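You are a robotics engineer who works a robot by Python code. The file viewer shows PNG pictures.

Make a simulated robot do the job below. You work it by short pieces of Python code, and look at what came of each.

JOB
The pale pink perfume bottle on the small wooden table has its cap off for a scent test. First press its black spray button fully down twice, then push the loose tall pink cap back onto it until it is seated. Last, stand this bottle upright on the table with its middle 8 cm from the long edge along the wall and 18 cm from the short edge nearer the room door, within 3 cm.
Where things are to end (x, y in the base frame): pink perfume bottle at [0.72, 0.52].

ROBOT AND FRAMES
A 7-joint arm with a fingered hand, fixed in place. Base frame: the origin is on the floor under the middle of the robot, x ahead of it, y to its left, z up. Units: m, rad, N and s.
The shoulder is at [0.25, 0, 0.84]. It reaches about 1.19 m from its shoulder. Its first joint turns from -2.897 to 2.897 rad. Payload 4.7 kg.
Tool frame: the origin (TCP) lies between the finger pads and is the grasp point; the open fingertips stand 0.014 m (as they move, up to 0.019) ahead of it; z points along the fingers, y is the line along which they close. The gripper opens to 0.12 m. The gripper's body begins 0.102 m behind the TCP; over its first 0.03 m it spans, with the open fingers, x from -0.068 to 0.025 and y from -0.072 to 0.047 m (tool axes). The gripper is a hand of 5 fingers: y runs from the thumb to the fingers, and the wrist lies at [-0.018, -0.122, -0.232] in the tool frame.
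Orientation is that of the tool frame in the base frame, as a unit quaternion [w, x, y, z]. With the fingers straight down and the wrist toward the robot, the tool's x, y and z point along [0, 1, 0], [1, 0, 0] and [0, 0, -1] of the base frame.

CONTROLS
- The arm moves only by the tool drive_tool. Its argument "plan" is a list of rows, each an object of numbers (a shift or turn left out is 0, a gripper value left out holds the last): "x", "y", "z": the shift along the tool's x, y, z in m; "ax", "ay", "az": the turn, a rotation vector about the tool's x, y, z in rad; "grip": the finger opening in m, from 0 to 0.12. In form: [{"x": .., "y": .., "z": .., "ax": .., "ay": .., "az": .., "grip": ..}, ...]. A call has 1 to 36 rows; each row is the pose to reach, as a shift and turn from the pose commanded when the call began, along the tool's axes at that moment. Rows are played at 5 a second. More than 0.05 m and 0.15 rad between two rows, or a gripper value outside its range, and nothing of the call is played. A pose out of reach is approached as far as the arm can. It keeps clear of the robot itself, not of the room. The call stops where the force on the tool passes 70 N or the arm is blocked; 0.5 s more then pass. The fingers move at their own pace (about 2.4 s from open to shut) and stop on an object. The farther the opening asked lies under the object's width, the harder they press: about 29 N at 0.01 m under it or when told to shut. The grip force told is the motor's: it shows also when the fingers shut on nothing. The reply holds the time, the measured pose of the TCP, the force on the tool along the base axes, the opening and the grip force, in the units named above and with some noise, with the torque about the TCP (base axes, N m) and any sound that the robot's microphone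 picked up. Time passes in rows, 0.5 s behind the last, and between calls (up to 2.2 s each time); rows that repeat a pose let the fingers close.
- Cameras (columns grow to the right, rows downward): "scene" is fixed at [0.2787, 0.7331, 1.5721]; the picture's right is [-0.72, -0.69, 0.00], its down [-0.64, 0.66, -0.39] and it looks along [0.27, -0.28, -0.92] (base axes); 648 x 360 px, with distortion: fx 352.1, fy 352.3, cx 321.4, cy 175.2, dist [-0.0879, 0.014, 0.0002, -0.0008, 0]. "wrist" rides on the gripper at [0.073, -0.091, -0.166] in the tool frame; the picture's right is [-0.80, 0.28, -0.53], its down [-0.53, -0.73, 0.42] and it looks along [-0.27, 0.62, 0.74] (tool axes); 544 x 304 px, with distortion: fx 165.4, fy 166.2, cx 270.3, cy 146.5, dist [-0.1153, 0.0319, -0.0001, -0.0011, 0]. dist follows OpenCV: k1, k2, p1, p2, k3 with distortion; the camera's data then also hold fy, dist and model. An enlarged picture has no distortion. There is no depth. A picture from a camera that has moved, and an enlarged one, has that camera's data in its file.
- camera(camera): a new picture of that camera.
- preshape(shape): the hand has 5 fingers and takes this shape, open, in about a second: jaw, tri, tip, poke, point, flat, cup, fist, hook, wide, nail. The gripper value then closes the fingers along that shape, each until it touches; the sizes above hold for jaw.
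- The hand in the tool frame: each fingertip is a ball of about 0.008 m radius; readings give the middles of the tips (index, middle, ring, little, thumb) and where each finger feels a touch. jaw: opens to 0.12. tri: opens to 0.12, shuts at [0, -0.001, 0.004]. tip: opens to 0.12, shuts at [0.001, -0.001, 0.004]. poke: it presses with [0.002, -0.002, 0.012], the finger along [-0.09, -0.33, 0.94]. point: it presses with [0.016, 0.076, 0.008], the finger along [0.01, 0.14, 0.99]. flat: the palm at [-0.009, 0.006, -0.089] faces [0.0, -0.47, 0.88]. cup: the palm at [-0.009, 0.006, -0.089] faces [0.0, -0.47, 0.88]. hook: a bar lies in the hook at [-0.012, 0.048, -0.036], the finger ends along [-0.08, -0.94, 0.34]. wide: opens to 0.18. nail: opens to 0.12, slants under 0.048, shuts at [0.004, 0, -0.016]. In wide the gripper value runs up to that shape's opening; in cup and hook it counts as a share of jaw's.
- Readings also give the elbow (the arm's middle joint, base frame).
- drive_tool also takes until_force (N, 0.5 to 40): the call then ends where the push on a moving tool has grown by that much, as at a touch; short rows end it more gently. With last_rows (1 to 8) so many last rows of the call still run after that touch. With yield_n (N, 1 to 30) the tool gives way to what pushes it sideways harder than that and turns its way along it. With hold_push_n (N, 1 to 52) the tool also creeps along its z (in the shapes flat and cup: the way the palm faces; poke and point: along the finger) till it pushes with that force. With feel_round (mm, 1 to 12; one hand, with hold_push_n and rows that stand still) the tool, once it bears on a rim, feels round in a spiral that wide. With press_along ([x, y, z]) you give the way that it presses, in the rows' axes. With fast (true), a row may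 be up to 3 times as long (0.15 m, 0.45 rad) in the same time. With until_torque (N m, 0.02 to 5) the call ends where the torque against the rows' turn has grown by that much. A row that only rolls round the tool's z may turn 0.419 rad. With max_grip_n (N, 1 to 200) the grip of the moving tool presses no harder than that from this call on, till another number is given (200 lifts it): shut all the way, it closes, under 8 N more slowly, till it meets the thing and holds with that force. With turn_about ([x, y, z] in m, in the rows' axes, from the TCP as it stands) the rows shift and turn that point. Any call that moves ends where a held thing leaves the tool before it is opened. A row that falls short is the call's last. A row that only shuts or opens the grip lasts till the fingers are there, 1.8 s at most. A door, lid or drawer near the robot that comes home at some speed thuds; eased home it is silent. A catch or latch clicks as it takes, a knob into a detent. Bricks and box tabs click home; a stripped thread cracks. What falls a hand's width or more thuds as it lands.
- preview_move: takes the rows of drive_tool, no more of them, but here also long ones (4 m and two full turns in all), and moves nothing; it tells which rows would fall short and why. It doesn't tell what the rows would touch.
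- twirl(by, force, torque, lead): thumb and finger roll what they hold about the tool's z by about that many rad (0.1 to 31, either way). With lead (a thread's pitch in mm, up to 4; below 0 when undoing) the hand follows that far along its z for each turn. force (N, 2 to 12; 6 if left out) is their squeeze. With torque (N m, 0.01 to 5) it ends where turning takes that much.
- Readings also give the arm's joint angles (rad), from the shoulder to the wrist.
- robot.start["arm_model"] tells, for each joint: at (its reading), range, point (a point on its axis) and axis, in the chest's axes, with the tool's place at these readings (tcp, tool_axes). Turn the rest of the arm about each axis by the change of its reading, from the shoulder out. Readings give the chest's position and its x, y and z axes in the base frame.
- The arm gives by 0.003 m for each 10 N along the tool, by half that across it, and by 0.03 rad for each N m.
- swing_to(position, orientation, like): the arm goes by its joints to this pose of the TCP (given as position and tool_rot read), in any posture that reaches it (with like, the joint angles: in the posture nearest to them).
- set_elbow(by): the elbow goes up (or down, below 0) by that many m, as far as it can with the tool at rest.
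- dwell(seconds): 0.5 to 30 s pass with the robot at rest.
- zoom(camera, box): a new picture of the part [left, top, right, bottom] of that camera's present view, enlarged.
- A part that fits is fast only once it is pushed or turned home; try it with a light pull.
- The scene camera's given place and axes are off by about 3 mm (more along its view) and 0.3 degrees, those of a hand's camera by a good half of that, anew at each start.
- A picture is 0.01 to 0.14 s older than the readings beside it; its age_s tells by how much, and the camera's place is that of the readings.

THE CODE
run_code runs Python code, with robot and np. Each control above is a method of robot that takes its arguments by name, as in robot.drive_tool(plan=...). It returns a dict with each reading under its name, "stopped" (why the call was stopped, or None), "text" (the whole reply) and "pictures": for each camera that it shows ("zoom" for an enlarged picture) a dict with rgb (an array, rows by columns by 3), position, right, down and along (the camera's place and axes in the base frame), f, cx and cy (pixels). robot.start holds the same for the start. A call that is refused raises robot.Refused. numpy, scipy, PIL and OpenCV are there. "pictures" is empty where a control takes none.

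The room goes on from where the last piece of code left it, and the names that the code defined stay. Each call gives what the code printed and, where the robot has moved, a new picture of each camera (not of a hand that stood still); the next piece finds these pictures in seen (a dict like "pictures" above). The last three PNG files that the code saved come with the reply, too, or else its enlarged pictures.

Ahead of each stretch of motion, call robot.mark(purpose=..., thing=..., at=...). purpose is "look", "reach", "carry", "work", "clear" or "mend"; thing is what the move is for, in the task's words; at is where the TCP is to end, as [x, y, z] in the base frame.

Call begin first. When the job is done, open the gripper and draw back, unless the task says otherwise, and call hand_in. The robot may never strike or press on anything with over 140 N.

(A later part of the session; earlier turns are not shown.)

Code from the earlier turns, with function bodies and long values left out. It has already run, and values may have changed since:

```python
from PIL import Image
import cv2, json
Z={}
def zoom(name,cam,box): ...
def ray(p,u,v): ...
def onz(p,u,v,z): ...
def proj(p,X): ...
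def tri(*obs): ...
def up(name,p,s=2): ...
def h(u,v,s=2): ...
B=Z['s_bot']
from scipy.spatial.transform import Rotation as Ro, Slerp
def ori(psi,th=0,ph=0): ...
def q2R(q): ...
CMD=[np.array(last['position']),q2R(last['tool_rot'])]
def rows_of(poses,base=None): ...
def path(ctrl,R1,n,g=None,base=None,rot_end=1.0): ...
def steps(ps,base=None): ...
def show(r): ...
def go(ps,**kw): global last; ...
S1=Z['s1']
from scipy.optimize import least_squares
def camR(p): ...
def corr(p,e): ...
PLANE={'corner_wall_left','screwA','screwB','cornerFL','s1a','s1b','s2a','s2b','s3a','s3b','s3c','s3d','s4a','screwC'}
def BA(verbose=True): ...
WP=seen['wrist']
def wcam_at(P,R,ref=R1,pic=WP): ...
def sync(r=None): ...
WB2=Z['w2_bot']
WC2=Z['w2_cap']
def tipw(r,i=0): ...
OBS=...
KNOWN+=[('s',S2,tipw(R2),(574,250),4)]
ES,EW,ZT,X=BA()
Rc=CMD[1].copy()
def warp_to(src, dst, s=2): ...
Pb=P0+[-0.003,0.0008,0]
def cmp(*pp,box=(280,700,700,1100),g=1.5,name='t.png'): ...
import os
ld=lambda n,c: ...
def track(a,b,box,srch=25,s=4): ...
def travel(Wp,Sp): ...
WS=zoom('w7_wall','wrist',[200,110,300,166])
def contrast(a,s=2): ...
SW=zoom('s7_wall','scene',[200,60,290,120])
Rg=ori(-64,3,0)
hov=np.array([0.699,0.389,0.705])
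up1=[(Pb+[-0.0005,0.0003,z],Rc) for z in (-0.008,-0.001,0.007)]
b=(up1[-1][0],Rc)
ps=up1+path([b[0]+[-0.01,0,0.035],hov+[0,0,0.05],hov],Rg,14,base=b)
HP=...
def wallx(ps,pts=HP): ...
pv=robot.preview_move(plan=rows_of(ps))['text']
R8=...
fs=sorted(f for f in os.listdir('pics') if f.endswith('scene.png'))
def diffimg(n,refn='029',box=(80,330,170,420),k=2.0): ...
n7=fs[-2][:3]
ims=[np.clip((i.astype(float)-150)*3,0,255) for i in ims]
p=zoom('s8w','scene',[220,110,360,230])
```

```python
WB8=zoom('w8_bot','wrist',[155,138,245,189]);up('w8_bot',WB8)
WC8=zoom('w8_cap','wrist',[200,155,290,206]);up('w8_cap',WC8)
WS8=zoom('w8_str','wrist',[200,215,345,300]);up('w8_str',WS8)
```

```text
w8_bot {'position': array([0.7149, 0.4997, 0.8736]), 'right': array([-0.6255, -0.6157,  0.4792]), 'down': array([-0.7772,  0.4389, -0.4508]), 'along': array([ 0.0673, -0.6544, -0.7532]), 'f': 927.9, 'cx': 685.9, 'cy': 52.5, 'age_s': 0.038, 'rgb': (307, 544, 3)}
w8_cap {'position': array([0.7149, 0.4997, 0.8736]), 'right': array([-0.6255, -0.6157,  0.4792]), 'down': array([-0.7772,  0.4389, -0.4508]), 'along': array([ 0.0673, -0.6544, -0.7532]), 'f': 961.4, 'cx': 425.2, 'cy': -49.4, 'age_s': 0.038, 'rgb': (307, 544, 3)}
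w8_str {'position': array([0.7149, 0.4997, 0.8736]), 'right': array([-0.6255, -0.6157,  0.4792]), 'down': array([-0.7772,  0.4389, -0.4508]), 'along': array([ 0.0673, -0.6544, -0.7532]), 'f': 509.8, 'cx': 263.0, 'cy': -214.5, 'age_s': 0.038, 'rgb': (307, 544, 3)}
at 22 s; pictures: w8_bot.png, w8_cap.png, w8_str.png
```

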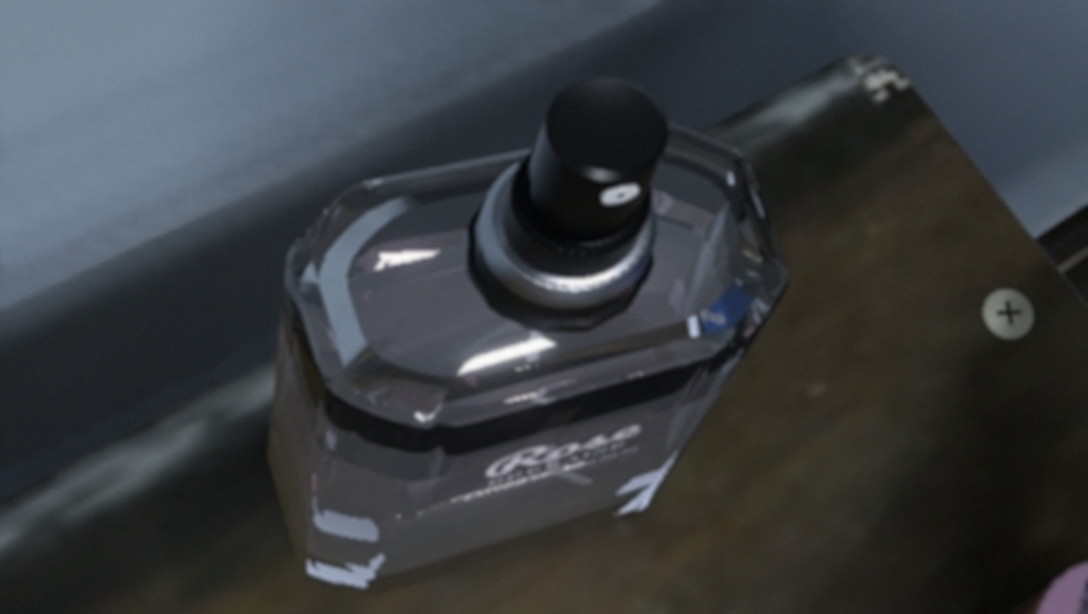

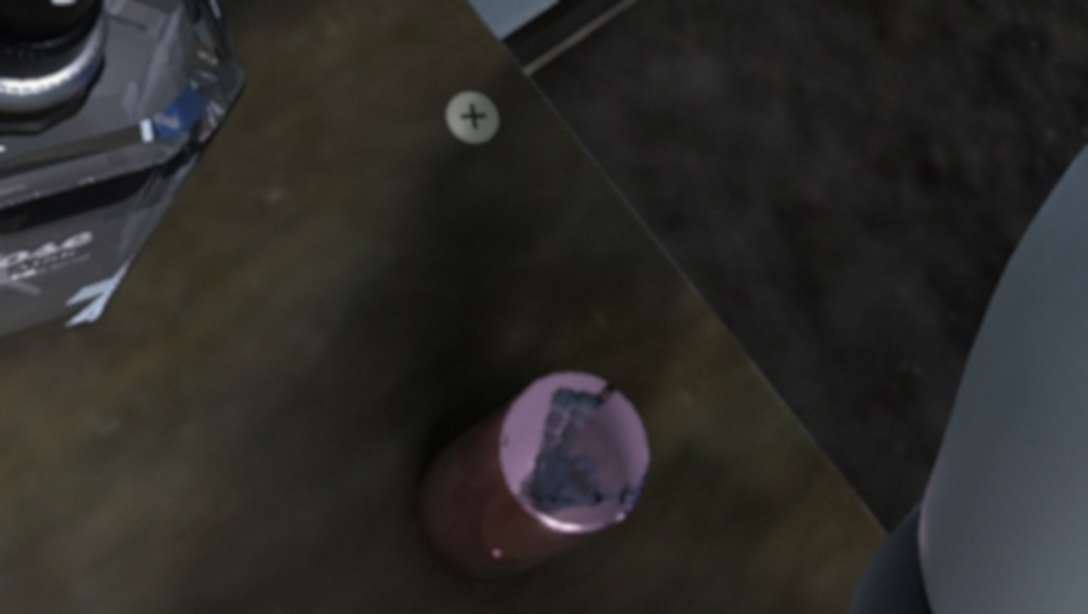

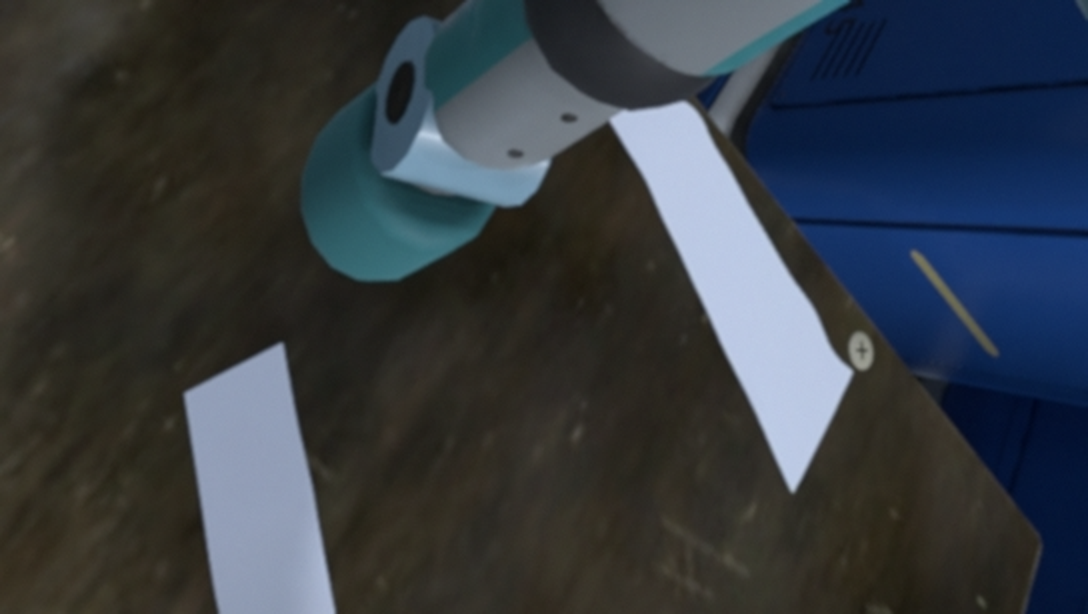

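```python
S8=Z['s8w']
OBS+=[('nozzle','w',WB8,(619,194),1),('btn','w',WB8,(607,128),1.2),('screwC','w',WB8,(1008,313),0.7),('cap','w',WC8,(574.5,452),1),('screwC','w',WC8,(473,116),0.7),
('screwD','w',WS8,(861,350),0.7),('screwD','s',S8,(1040,351),0.6),('s3c','w',WS8,(183,393),1),('s3c','s',S8,(665,349),0.6),('s3d','w',WS8,(283,341),1),('s3d','s',S8,(705,334),0.6),('s4a','w',WS8,(792,495),1),('s4a','s',S8,(982,402),0.6),
('wall','w',WS,(778,313),1.5),('wall','s',SW,(767,453),1)]
PLANE|={'screwD'}
ZPRIOR={'btn':(0.7035,0.0012)}
def BA(verbose=True):
    names=sorted({o[0] for o in OBS});X0=[]
    for n in names:
        o=[x for x in OBS if x[0]==n][0];X0.append(onz(o[2],*h(*o[3]),0.595 if n in PLANE else 0.68))
    views=sorted({tuple(o[2]['position'].round(4)) for o in OBS if o[1]=='w'});nv=len(views)
    x0=np.r_[np.zeros(12),0.595,np.zeros(6*nv),np.ravel(X0)]
    sg=np.array([.003,.003,.005,.005,.005,.005,.0017,.0017,.0028,.003,.003,.003]);sv=np.array([.0006]*3+[.002]*3)
    def f(x):
        V=dict(zip(views,x[13:13+6*nv].reshape(-1,6)));X=dict(zip(names,x[13+6*nv:].reshape(-1,3)));r=list(x[:12]/sg)+list((x[13:13+6*nv].reshape(-1,6)/sv).ravel())
        cache={}
        def cc(c,p):
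            if id(p) not in cache: cache[id(p)]=corr(p,x[:6] if c=='s' else x[6:12]+V[tuple(p['position'].round(4))])
            return cache[id(p)]
        for n,c,p,uv,s in OBS: r+=list((proj(cc(c,p),X[n])[0]-h(*uv))/s)
        for c,p,Y,uv,s in KNOWN: r+=list((proj(cc(c,p),Y)[0]-h(*uv))/(1.5*s))
        for n in names:
            if n in PLANE:r.append((X[n][2]-x[12])/0.0008)
            if n in ZPRIOR:r.append((X[n][2]-ZPRIOR[n][0])/ZPRIOR[n][1])
        return np.array(r)
    s=least_squares(f,x0,loss='soft_l1',x_scale=0.001,max_nfev=40);x=s.x
    sd=np.sqrt(np.diag(np.linalg.inv(s.jac.T@s.jac)))
    X=dict(zip(names,x[13+6*nv:].reshape(-1,3)));SD=dict(zip(names,sd[13+6*nv:].reshape(-1,3)));V=dict(zip(views,x[13:13+6*nv].reshape(-1,6)))
    if verbose:
        print('cost',s.cost,'es',x[:6].round(4),'ew',x[6:12].round(4),sd[6:12].round(4),'zt',x[12].round(4),sd[12].round(4))
        for v in V:print(v,V[v].round(4))
        for n in names:
            if n not in PLANE or n.startswith('screw'):print(n,X[n].round(4),SD[n].round(4))
    return x[:6],x[6:12],x[12],X,V
ES,EW,ZT,X,V=BA()
def wc(p): return corr(p,EW+V.get(tuple(p['position'].round(4)),np.zeros(6)))
def circ(c,r,n=60,R=np.eye(3)):
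    t=np.linspace(0,2*np.pi,n);return np.array(c)+(np.c_[r*np.cos(t),r*np.sin(t),0*t])@R.T
def overlay(p,pc,curves,s=2,g=1.6):
    im=np.clip(cv2.resize(p['rgb'],None,fx=s,fy=s,interpolation=cv2.INTER_CUBIC)*g,0,255).astype('uint8').copy()
    for c in curves:
        for u,v in (proj(pc,c)+.5)*s-.5: cv2.circle(im,(int(round(u)),int(round(v))),1,(0,255,0),-1)
    return im
c=X['cap'];b=X['btn']
cur=[circ(c,0.0104,30),circ([c[0],c[1],ZT],0.0104,30),circ(b,0.0056,20),circ(b-[0,0,0.015],0.007,20),circ(b-[0,0,0.024],0.0085,20),circ(b-[0,0,0.031],0.0092,20)]
Image.fromarray(overlay(B,corr(B,ES),cur)).save('t.png')
Image.fromarray(np.hstack([overlay(WC8,wc(WC8),cur)[:,330:760],overlay(WB8,wc(WB8),cur)[:,250:820]])).save('t2.png')
Image.fromarray(np.hstack([overlay(WC2,wc(WC2),cur)[:,300:700],overlay(WB2,wc(WB2),cur)[:,250:720]])).save('t3.png')
```

```text
cost 54.75511165462278 es [-0.      0.0018 -0.0017 -0.005   0.0009  0.0012] ew [-0.0012 -0.0002 -0.0007 -0.0024  0.0002  0.0023] [0.0012 0.0009 0.0013 0.0022 0.0024 0.0026] zt 0.5988 0.0019
(np.float64(0.1907), np.float64(0.6435), np.float64(1.1226)) [ 0.0002 -0.      0.      0.0003  0.0021  0.0008]
(np.float64(0.6097), np.float64(0.4698), np.float64(0.9071)) [ 0.0001  0.0002 -0.0003 -0.001   0.0004 -0.0007]
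(np.float64(0.6237), np.float64(0.4695), np.float64(0.8403)) [ 0.      0.0082  0.     -0.0061 -0.      0.    ]
(np.float64(0.6255), np.float64(0.4673), np.float64(0.8578)) [-0.0002 -0.0004  0.0002  0.0003 -0.0004  0.0008]
(np.float64(0.7149), np.float64(0.4997), np.float64(0.8736)) [-0.0002 -0.0005 -0.      0.0012 -0.0024 -0.    ]
R [0.7598 0.4409 0.6496] [0.0028 0.0014 0.0046]
baseL [0.7452 0.4599 0.6379] [0.0291 0.0126 0.0519]
baseR [0.7298 0.4333 0.6511] [0.0312 0.0196 0.0608]
bluetop [0.6506 0.733  0.695 ] [0.0029 0.0017 0.0044]
btn [0.7726 0.4309 0.7039] [0.001  0.0011 0.0011]
cap [0.7001 0.3904 0.6338] [0.0012 0.0011 0.0018]
e [0.7527 0.43   0.6535] [0.0033 0.0017 0.0055]
nozzle [0.7671 0.4327 0.7011] [0.001  0.0011 0.0013]
pinktop [0.6478 0.5811 0.7023] [0.0034 0.0018 0.0056]
screwA [0.7495 0.8522 0.5988] [0.0024 0.002  0.0021]
screwB [0.4947 0.8524 0.5987] [0.0019 0.0021 0.0021]
screwC [0.7482 0.3537 0.5998] [0.0013 0.0012 0.002 ]
screwD [0.503  0.3495 0.5986] [0.0014 0.0013 0.002 ]
wall [0.8412 0.4308 0.7167] [0.0211 0.0116 0.0317]
at 22 s; pictures: t.png, t2.png, t3.png
```

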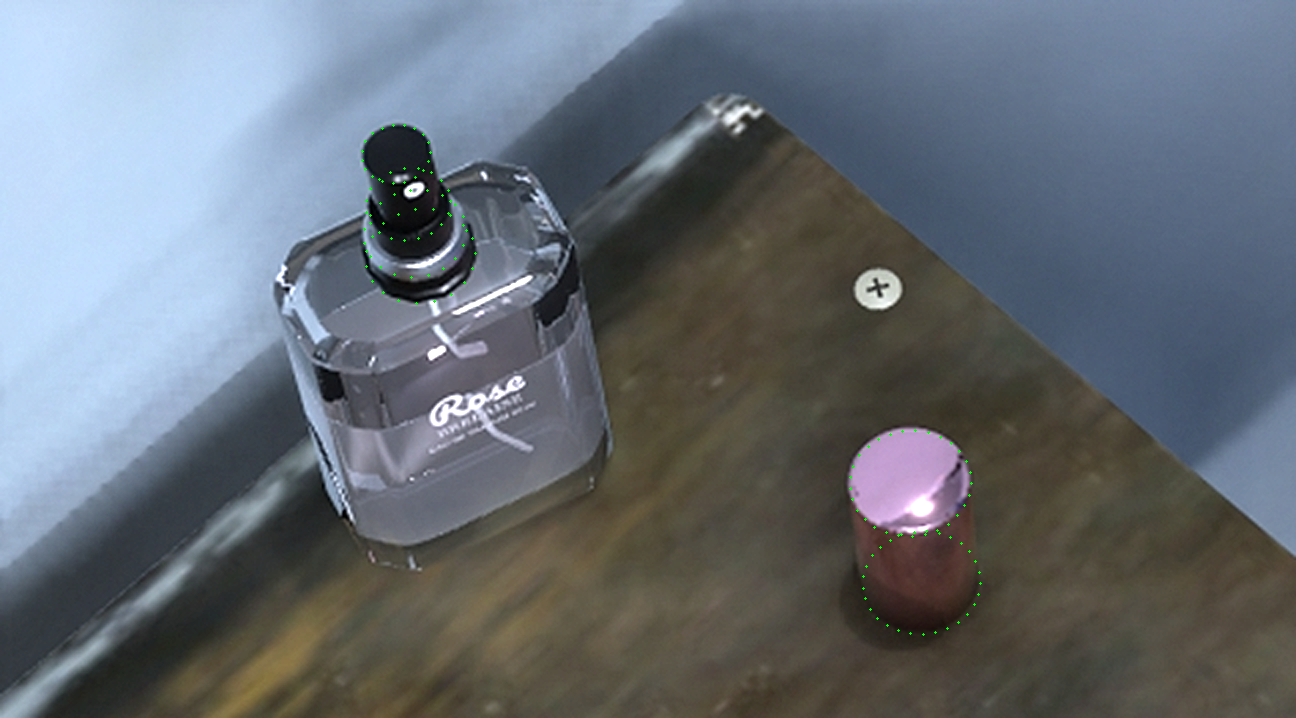

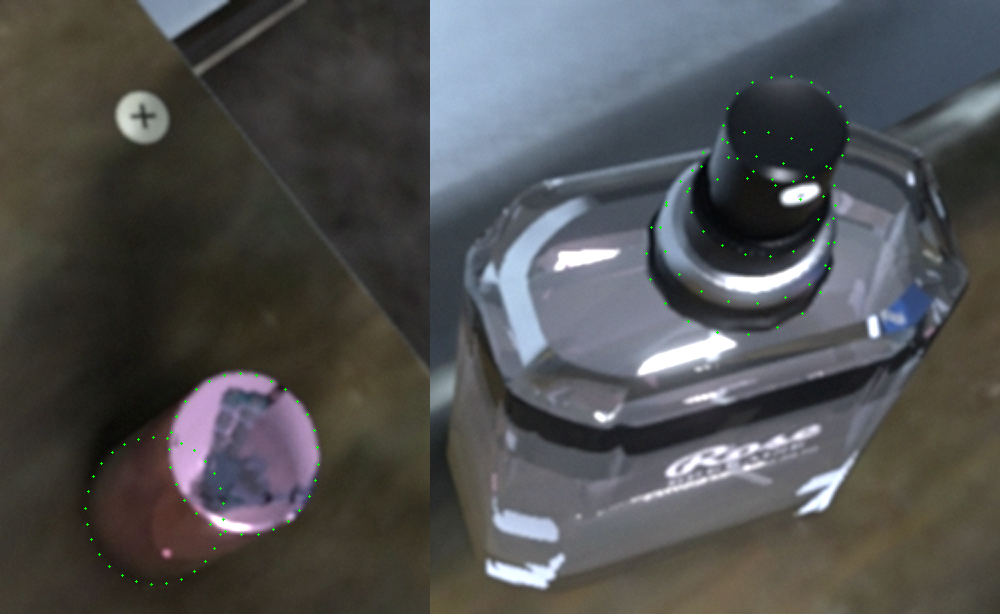

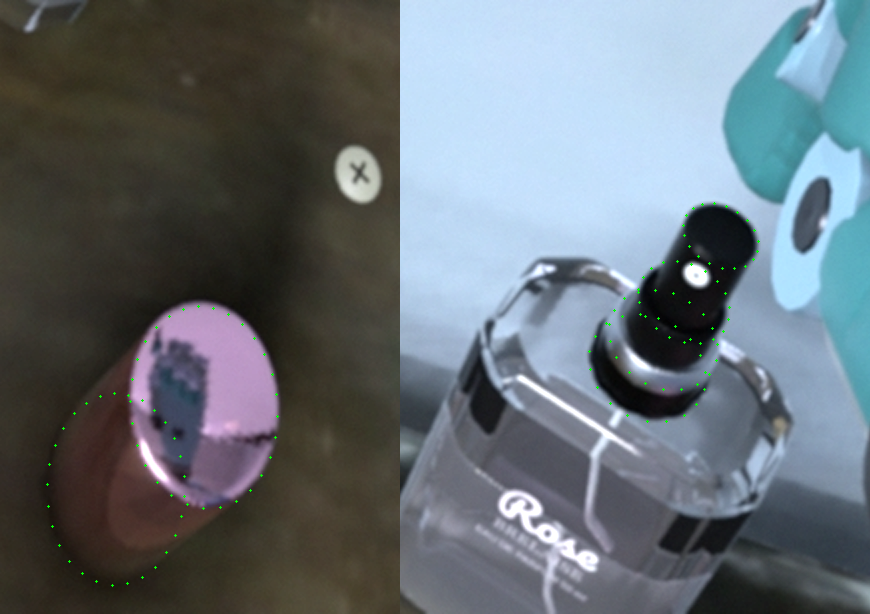

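```python
sync(R8)
capT=X['cap'].copy();neck=X['btn'].copy()
Pg=np.array([capT[0],capT[1],0.6235])-Rg@np.array([-0.001,-0.001,0.004])
print(Pg)
ps=path([Pg+[0,0,0.04],Pg],Rg,9,g=0.042)
r=go(ps);R9=r
W9=zoom('w9','wrist',[215,140,305,215]);up('w9',W9)
S9=zoom('s9','scene',[265,110,335,150]);up('s9',S9)
```

```text
[0.70122365 0.38987644 0.62754685]
time: 23.7
position: [0.7013, 0.39, 0.6284]
tool_rot: [-0.007, 0.974, 0.225, 0.027]
contact_force: [0.4, -0.2, -0.2]
ft_torque: [-0.03, -0.05, -0.01]
finger_gap: 0.0406
finger_force: 0.0
shape: tri
fingertips: [[0.01, 0.029, 0.005], [-0.0113, 0.0291, 0.0039], [-0.0307, -0.0069, -0.0657], [-0.0428, -0.0107, -0.0741], [-0.0004, -0.0305, 0.0027]]
joint angles: [-0.92, 0.37, 0.578, 1.532, -0.689, 1.061, 2.525]
elbow: [0.439, 0.2459, 1.1757]
joints allow a turn about the tool's z of: [1.047, -1.92]
chest position: [0.2509, 0.0003, 0.8403]
chest axes: [[1.0, 0.0, -0.0001], [0.0, 1.0, -0.0001], [0.0001, 0.0001, 1.0]]
w9 {'position': array([0.7164, 0.5003, 0.7988]), 'right': array([-0.6249, -0.6146,  0.4815]), 'down': array([-0.7778,  0.4368, -0.4519]), 'along': array([ 0.0674, -0.657 , -0.7509]), 'f': 660.4, 'cx': 314.6, 'cy': 25.9, 'age_s': 0.041, 'rgb': (307, 544, 3)}
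s9 {'position': array([0.2787, 0.7331, 1.5721]), 'right': array([-0.7202, -0.6938,  0.    ]), 'down': array([-0.6376,  0.6619, -0.3941]), 'along': array([ 0.2734, -0.2838, -0.9191]), 'f': 3135.5, 'cx': 515.5, 'cy': 583.7, 'age_s': 0.024, 'rgb': (359, 648, 3)}
at 24 s; pictures: scene, wrist, w9.png, s9.png
```

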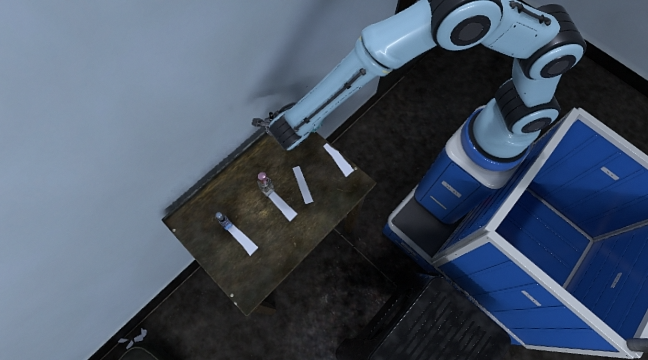

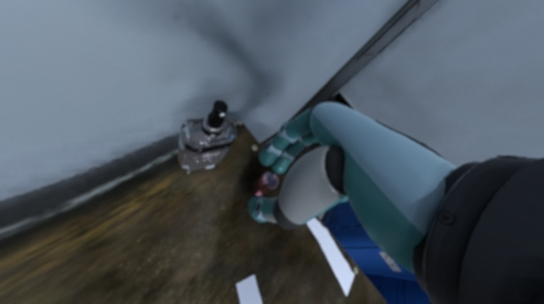

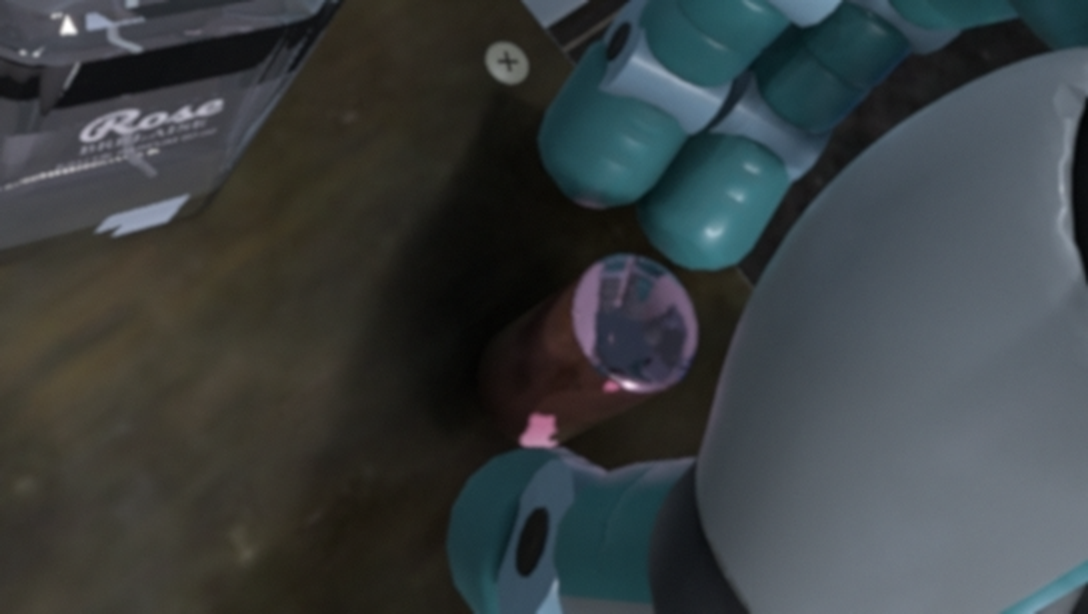

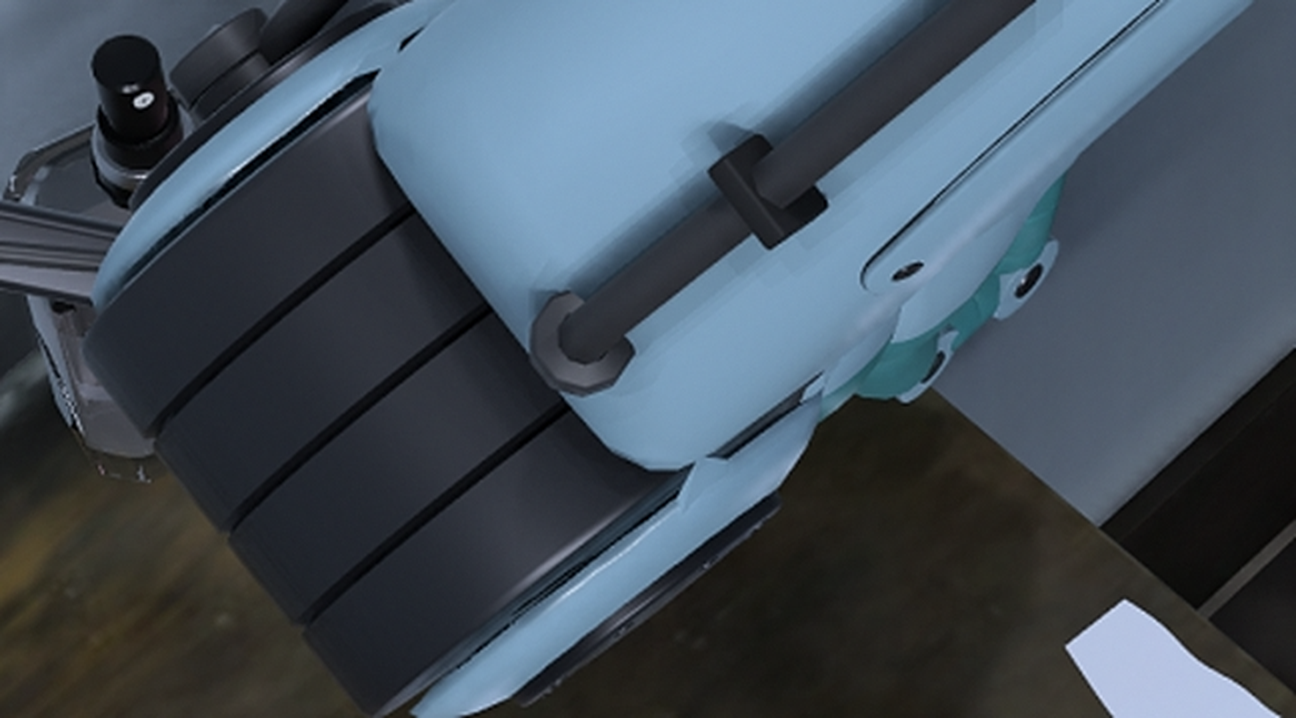

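```python
def tool(r): return np.array(r['position']),q2R(r['tool_rot'])
P,R=tool(R9)
print('cap top from wrist',onz(wc(W9),*h(635,322),capT[2]),'fit',capT,'screw',onz(wc(W9),*h(507,62),X['screwC'][2]),X['screwC'])
print('cap at contact height in tool',R.T@(np.array([*onz(wc(W9),*h(635,322),capT[2])[:2],0.624])-P))
cur=[circ(capT,0.0105,30),circ([capT[0],capT[1],0.600],0.0105,30)]
C=camR(W9)
cur+=[circ(tipw(R9,i),0.008,24,C) for i in (0,1,4)]
Image.fromarray(overlay(W9,wc(W9),cur)).save('t.png')
WB9=zoom('w9b','wrist',[165,95,265,178]);up('w9b',WB9)
```

```text
cap top from wrist [0.69854593 0.38995726 0.63382578] fit [0.70007587 0.39042924 0.63382578] screw [0.74664551 0.35310243 0.59976235] [0.7481679  0.35370178 0.59976235]
cap at contact height in tool [-0.00273521 -0.00116311  0.00425589]
w9b {'position': array([0.7164, 0.5003, 0.7988]), 'right': array([-0.6249, -0.6146,  0.4815]), 'down': array([-0.7778,  0.4368, -0.4519]), 'along': array([ 0.0674, -0.657 , -0.7509]), 'f': 583.9, 'cx': 477.3, 'cy': 190.8, 'age_s': 0.041, 'rgb': (307, 544, 3)}
at 24 s; pictures: t.png, w9b.png
```

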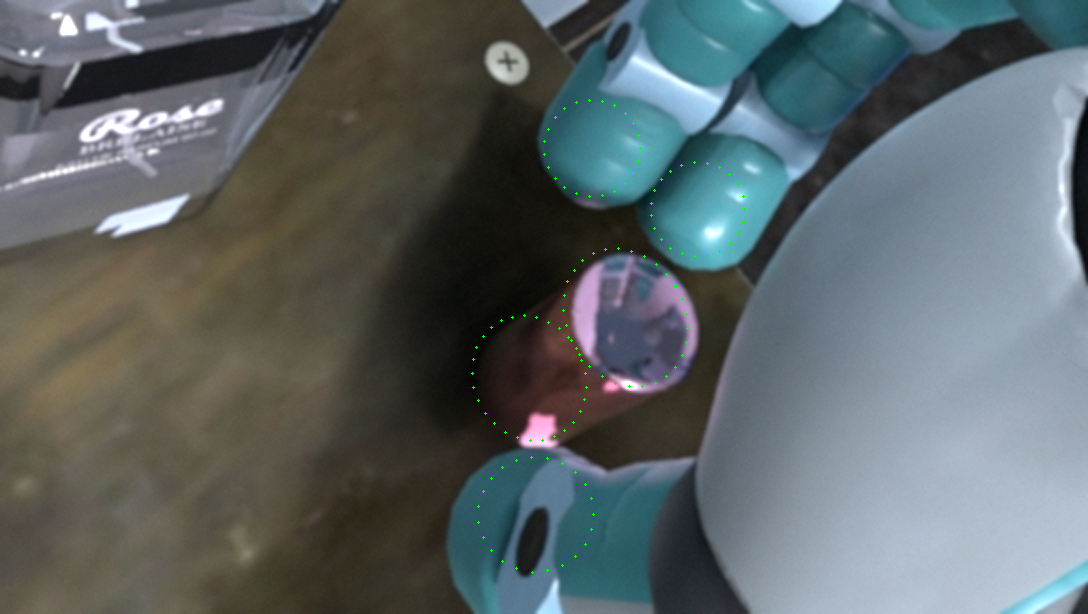

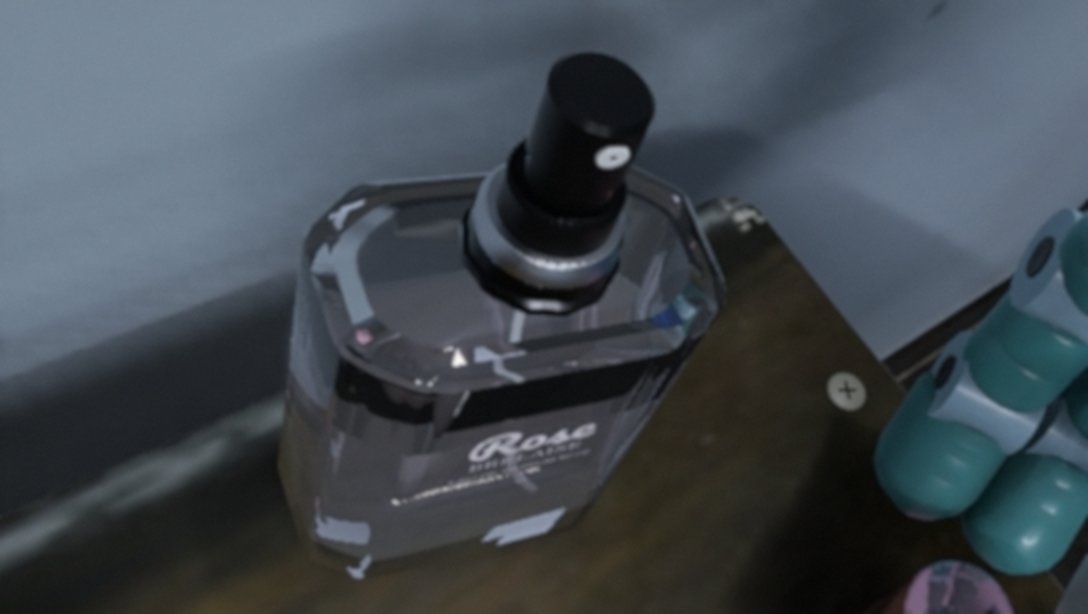

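```python
Pg2=CMD[0]+Rg@np.array([-0.0008,0,0.0005])
ps=[(Pg2,Rg,0.028),(Pg2,Rg,0.008),(Pg2,Rg,0.008)]
r=go(ps,max_grip_n=20);R10=r
W10=zoom('w10','wrist',[235,155,300,210])
cur=[circ(capT+[-0.0015,-0.0005,0],0.0105,30),circ([capT[0]-0.0015,capT[1]-0.0005,0.600],0.0105,30)]
Image.fromarray(overlay(W10,wc(W10),cur)).save('t.png')
```

```text
time: 26.2
position: [0.6999, 0.3886, 0.6274]
tool_rot: [-0.005, 0.974, 0.224, 0.023]
contact_force: [-0.2, -0.1, 0.5]
mean force: [-0.14, 0.18, -0.09]
ft_torque: [-0.02, 0.01, 0.01]
finger_gap: 0.0152
finger_force: 20.1
shape: tri
fingertips: [[0.0099, 0.015, 0.0039], [-0.0111, 0.0138, 0.004], [-0.0292, -0.0071, -0.0749], [-0.0425, -0.0076, -0.0822], [0.0008, -0.0137, 0.0036]]
touch: [[0.0065, 0.0115, 0.0037], [-0.0064, 0.0098, 0.0041], -, -, [0.0004, -0.0077, 0.0028]]
joint angles: [-0.92, 0.375, 0.576, 1.529, -0.686, 1.066, 2.52]
elbow: [0.4386, 0.2493, 1.1762]
joints allow a turn about the tool's z of: [1.047, -1.92]
chest position: [0.2509, 0.0003, 0.8403]
chest axes: [[1.0, 0.0, -0.0001], [0.0, 1.0, -0.0001], [0.0001, 0.0001, 1.0]]
w10 {'position': array([0.7173, 0.4998, 0.7975]), 'right': array([-0.6218, -0.6116,  0.4893]), 'down': array([-0.7808,  0.4353, -0.4481]), 'along': array([ 0.0611, -0.6606, -0.7482]), 'f': 904.6, 'cx': 287.3, 'cy': -46.5, 'age_s': 0.023, 'rgb': (307, 544, 3)}
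at 26 s; pictures: scene, wrist, w10.png, t.png
```

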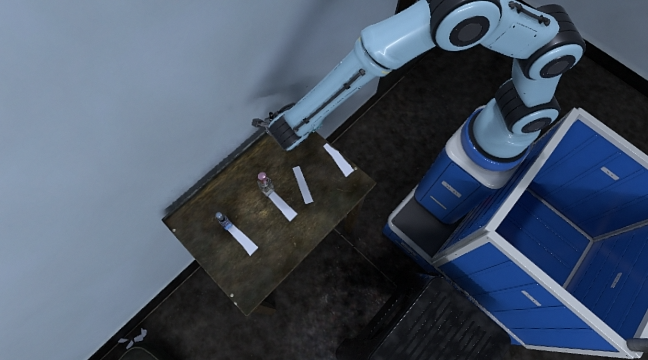

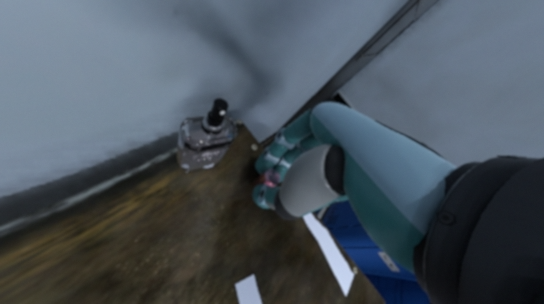

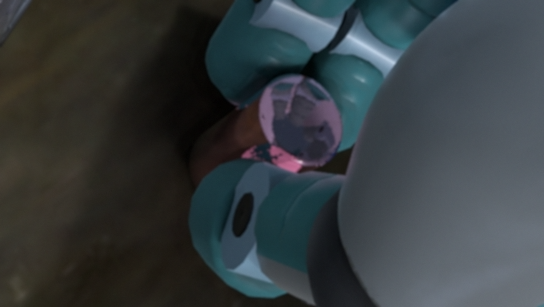

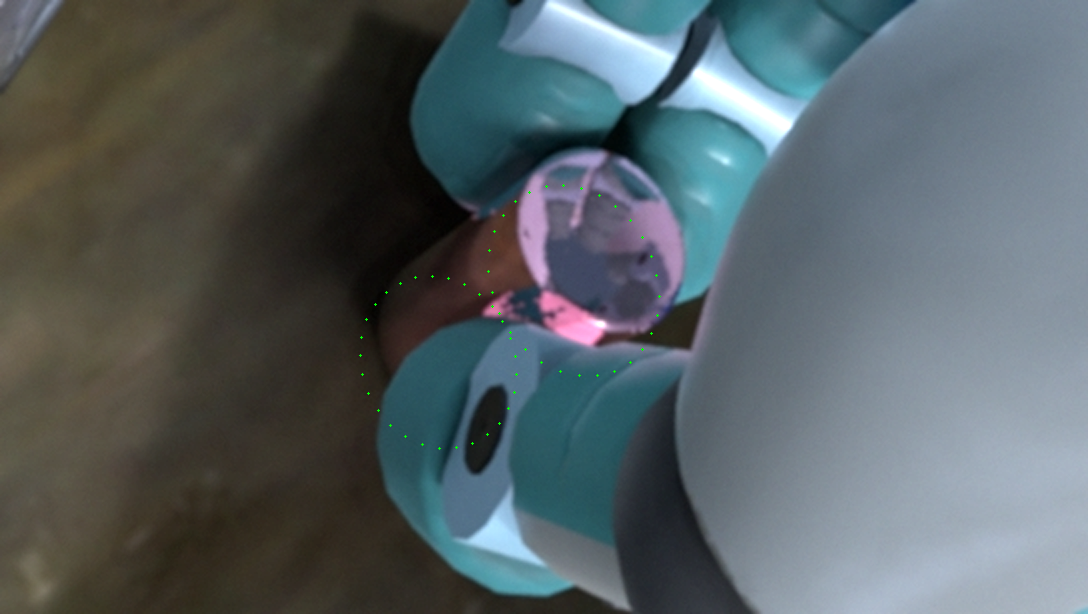

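```python
cin=np.array([0.0,0.0027,0.0035])
Ph=np.array([neck[0],neck[1],0.7355])-Rg@cin
print(Ph)
ps=path([CMD[0]+[0,0,0.09],Ph+[-0.02,-0.012,0.045],Ph],Rg,13)
print(steps(ps),wallx(ps))
print([((p[0]+Rg@cin-[0,0,0.024]-neck)*1000).round().tolist() for p in ps])
robot.mark(purpose='carry',thing='tall pink cap',at=[float(Ph[0]),float(Ph[1]),0.70])
r=go(ps);R11=r
W11=zoom('w11','wrist',[215,160,305,211]);up('w11',W11)
W11b=zoom('w11b','wrist',[195,165,300,245]);up('w11b',W11b)
```

```text
[0.77127867 0.43323054 0.7389952 ]
(np.float64(0.02339683180817995), 5.156605307904988e-17) [0.745 0.745 0.747 0.752 0.758 0.768 0.778 0.789 0.798 0.806 0.811 0.815
 0.816]
[[-71.0, -44.0, -100.0], [-70.0, -43.0, -87.0], [-68.0, -42.0, -69.0], [-64.0, -39.0, -48.0], [-57.0, -35.0, -26.0], [-48.0, -30.0, -6.0], [-38.0, -23.0, 9.0], [-27.0, -16.0, 19.0], [-17.0, -11.0, 22.0], [-10.0, -6.0, 20.0], [-4.0, -3.0, 15.0], [-1.0, -1.0, 10.0], [0.0, 0.0, 8.0]]
time: 29.3
position: [0.7697, 0.433, 0.7404]
tool_rot: [-0.007, 0.974, 0.223, 0.025]
contact_force: [0.4, -0.8, 0.1]
ft_torque: [0.01, 0.03, 0.01]
finger_gap: 0.0152
finger_force: 20.1
shape: tri
fingertips: [[0.0098, 0.0141, 0.0037], [-0.0114, 0.0152, 0.0037], [-0.0302, -0.0049, -0.0777], [-0.0441, -0.0069, -0.0836], [-0.0013, -0.015, 0.0035]]
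touch: [[0.0065, 0.0094, 0.0033], [-0.0066, 0.01, 0.0042], -, -, [-0.0009, -0.0081, 0.0031]]
joint angles: [-0.878, 0.429, 0.426, 1.34, -0.632, 1.271, 2.309]
elbow: [0.4504, 0.2374, 1.1907]
joints allow a turn about the tool's z of: [1.047, -1.745]
chest position: [0.2509, 0.0003, 0.8403]
chest axes: [[1.0, 0.0, -0.0001], [0.0, 1.0, -0.0002], [0.0001, 0.0002, 1.0]]
w11 {'position': array([0.7865, 0.5441, 0.9091]), 'right': array([-0.6256, -0.613 ,  0.4825]), 'down': array([-0.7775,  0.4386, -0.4508]), 'along': array([ 0.0646, -0.6571, -0.751 ]), 'f': 963.7, 'cx': 334.2, 'cy': -78.2, 'age_s': 0.038, 'rgb': (307, 544, 3)}
w11b {'position': array([0.7865, 0.5441, 0.9091]), 'right': array([-0.6256, -0.613 ,  0.4825]), 'down': array([-0.7775,  0.4386, -0.4508]), 'along': array([ 0.0646, -0.6571, -0.751 ]), 'f': 592.3, 'cx': 359.3, 'cy': -66.1, 'age_s': 0.038, 'rgb': (307, 544, 3)}
at 29 s; pictures: scene, wrist, w11.png, w11b.png
```

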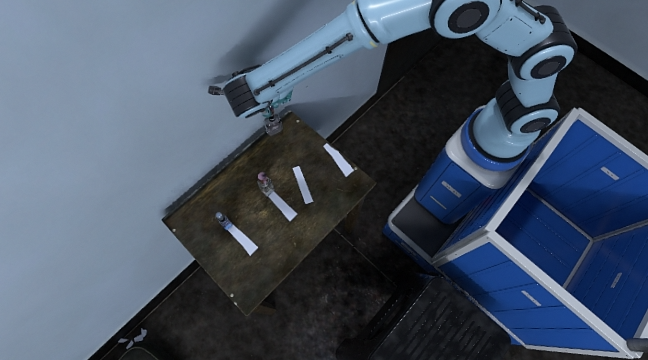

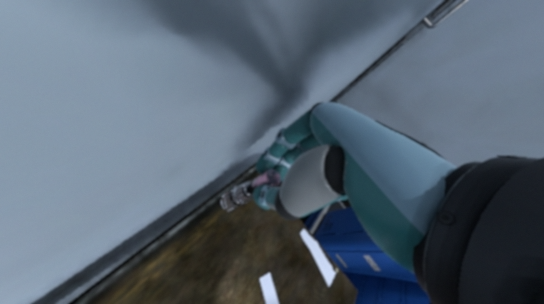

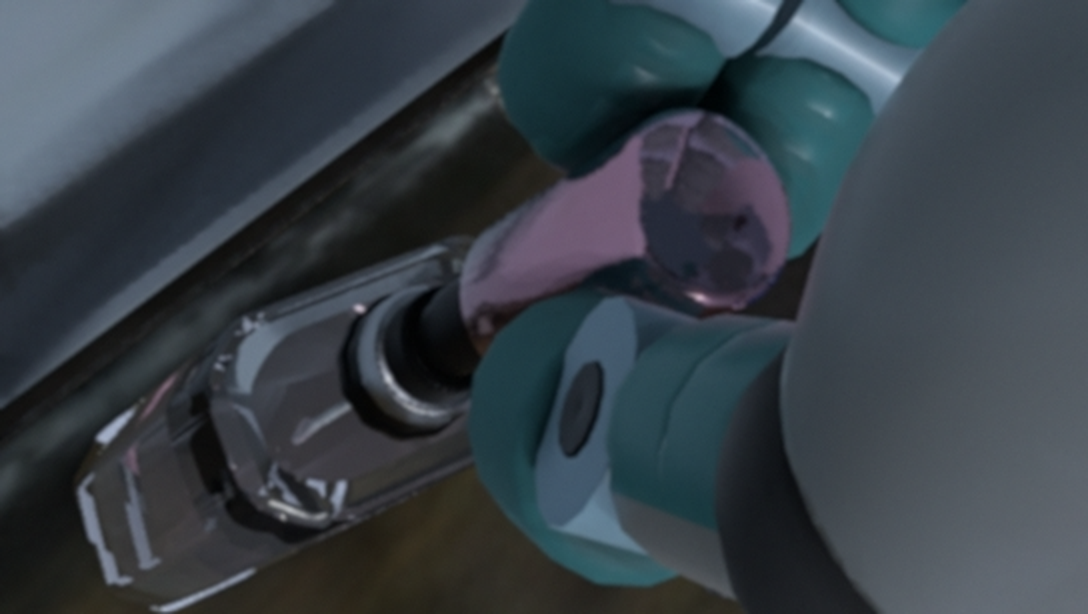

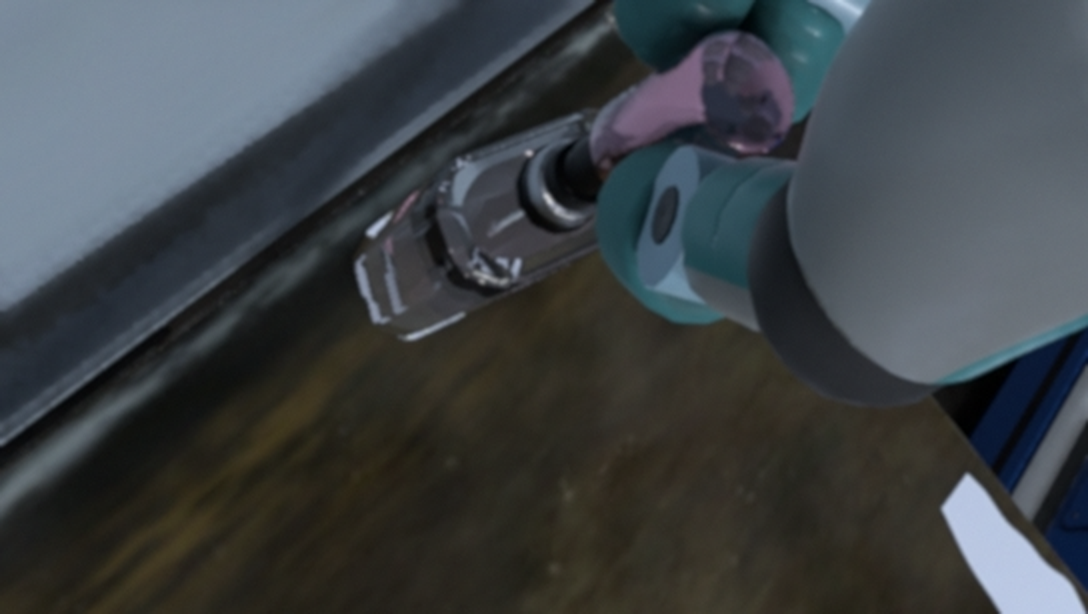

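```python
S11=zoom('s11','scene',[243,98,303,138])
P,R=tool(R11)
cc=P+R@cin;print(cc)
def neckc(b): return [circ(b,0.0056,24),circ(b-[0,0,0.013],0.007,24),circ(b-[0,0,0.024],0.0085,24),circ(b-[0,0,0.030],0.0092,24)]
cur=[circ(cc+[0,0,0.0098],0.0105,36),circ(cc-[0,0,0.024],0.0105,36)]+neckc(neck)
Image.fromarray(overlay(S11,corr(S11,ES),cur,g=1.8)).save('t.png')
Image.fromarray(overlay(W11,wc(W11),cur,s=3,g=1.8)[100:750,450:1250]).save('t2.png')
Image.fromarray(overlay(W11,wc(W11),[],s=3,g=2.2)[100:750,450:1250]).save('t3.png')
```

```text
s11 {'position': array([0.2787, 0.7331, 1.5721]), 'right': array([-0.7202, -0.6938,  0.    ]), 'down': array([-0.6376,  0.6619, -0.3941]), 'along': array([ 0.2734, -0.2838, -0.9191]), 'f': 3114.2, 'cx': 755.0, 'cy': 688.2, 'age_s': 0.021, 'rgb': (359, 648, 3)}
[0.77103459 0.43065588 0.736898  ]
at 29 s; pictures: t.png, t2.png, t3.png
```

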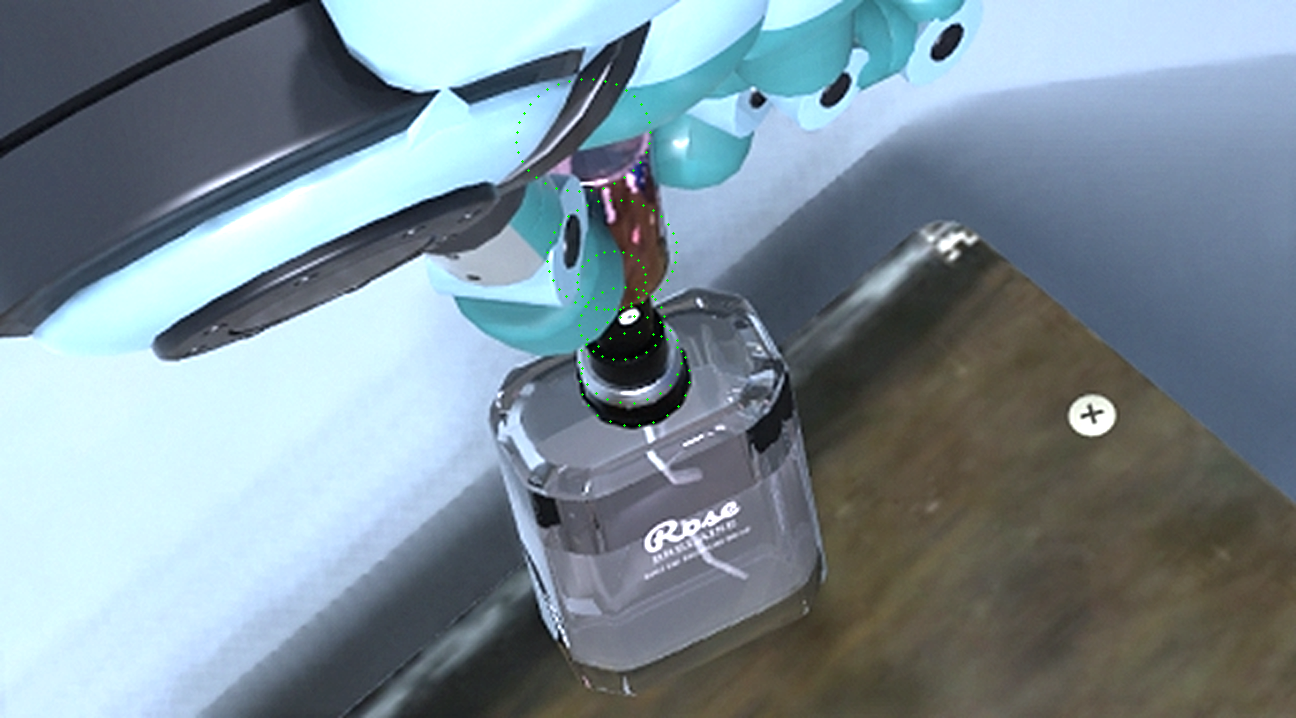

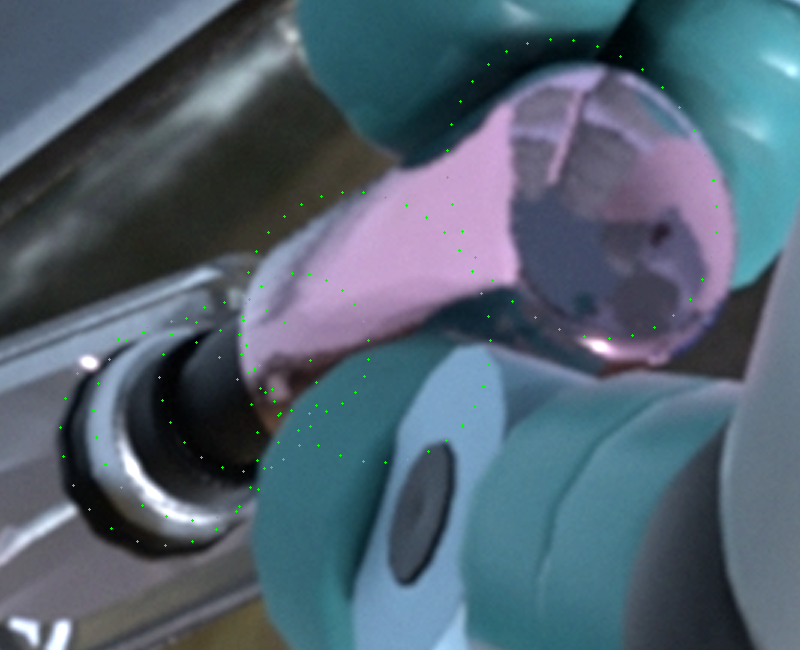

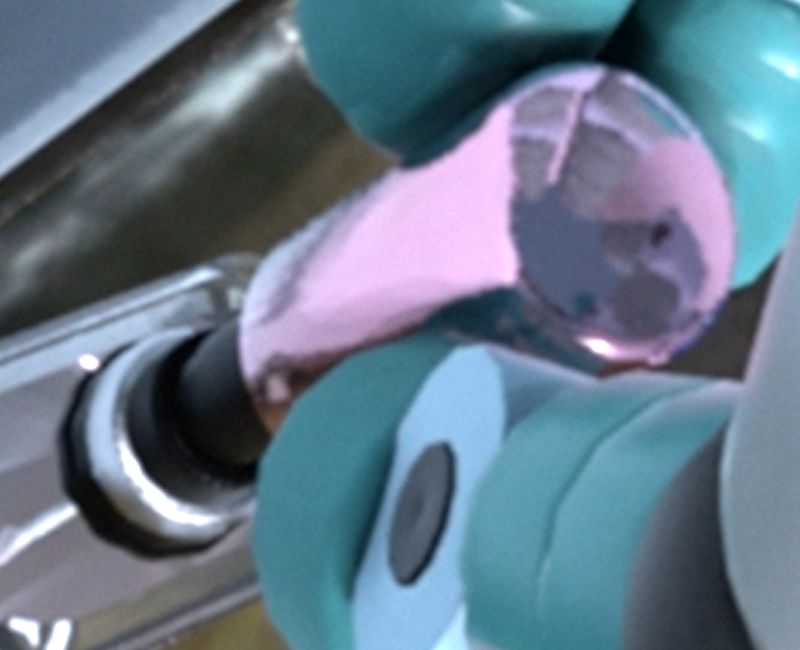

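```python
im=overlay(S11,corr(S11,ES),[],s=6,g=1.7)[330:1320,1560:2160]
im2=overlay(B,corr(B,ES),[],s=6,g=2.0)[1100:2090,2440:3040]
Image.fromarray(np.hstack([im,im2])).save('t.png')
```

```text
at 29 s; pictures: t.png
```

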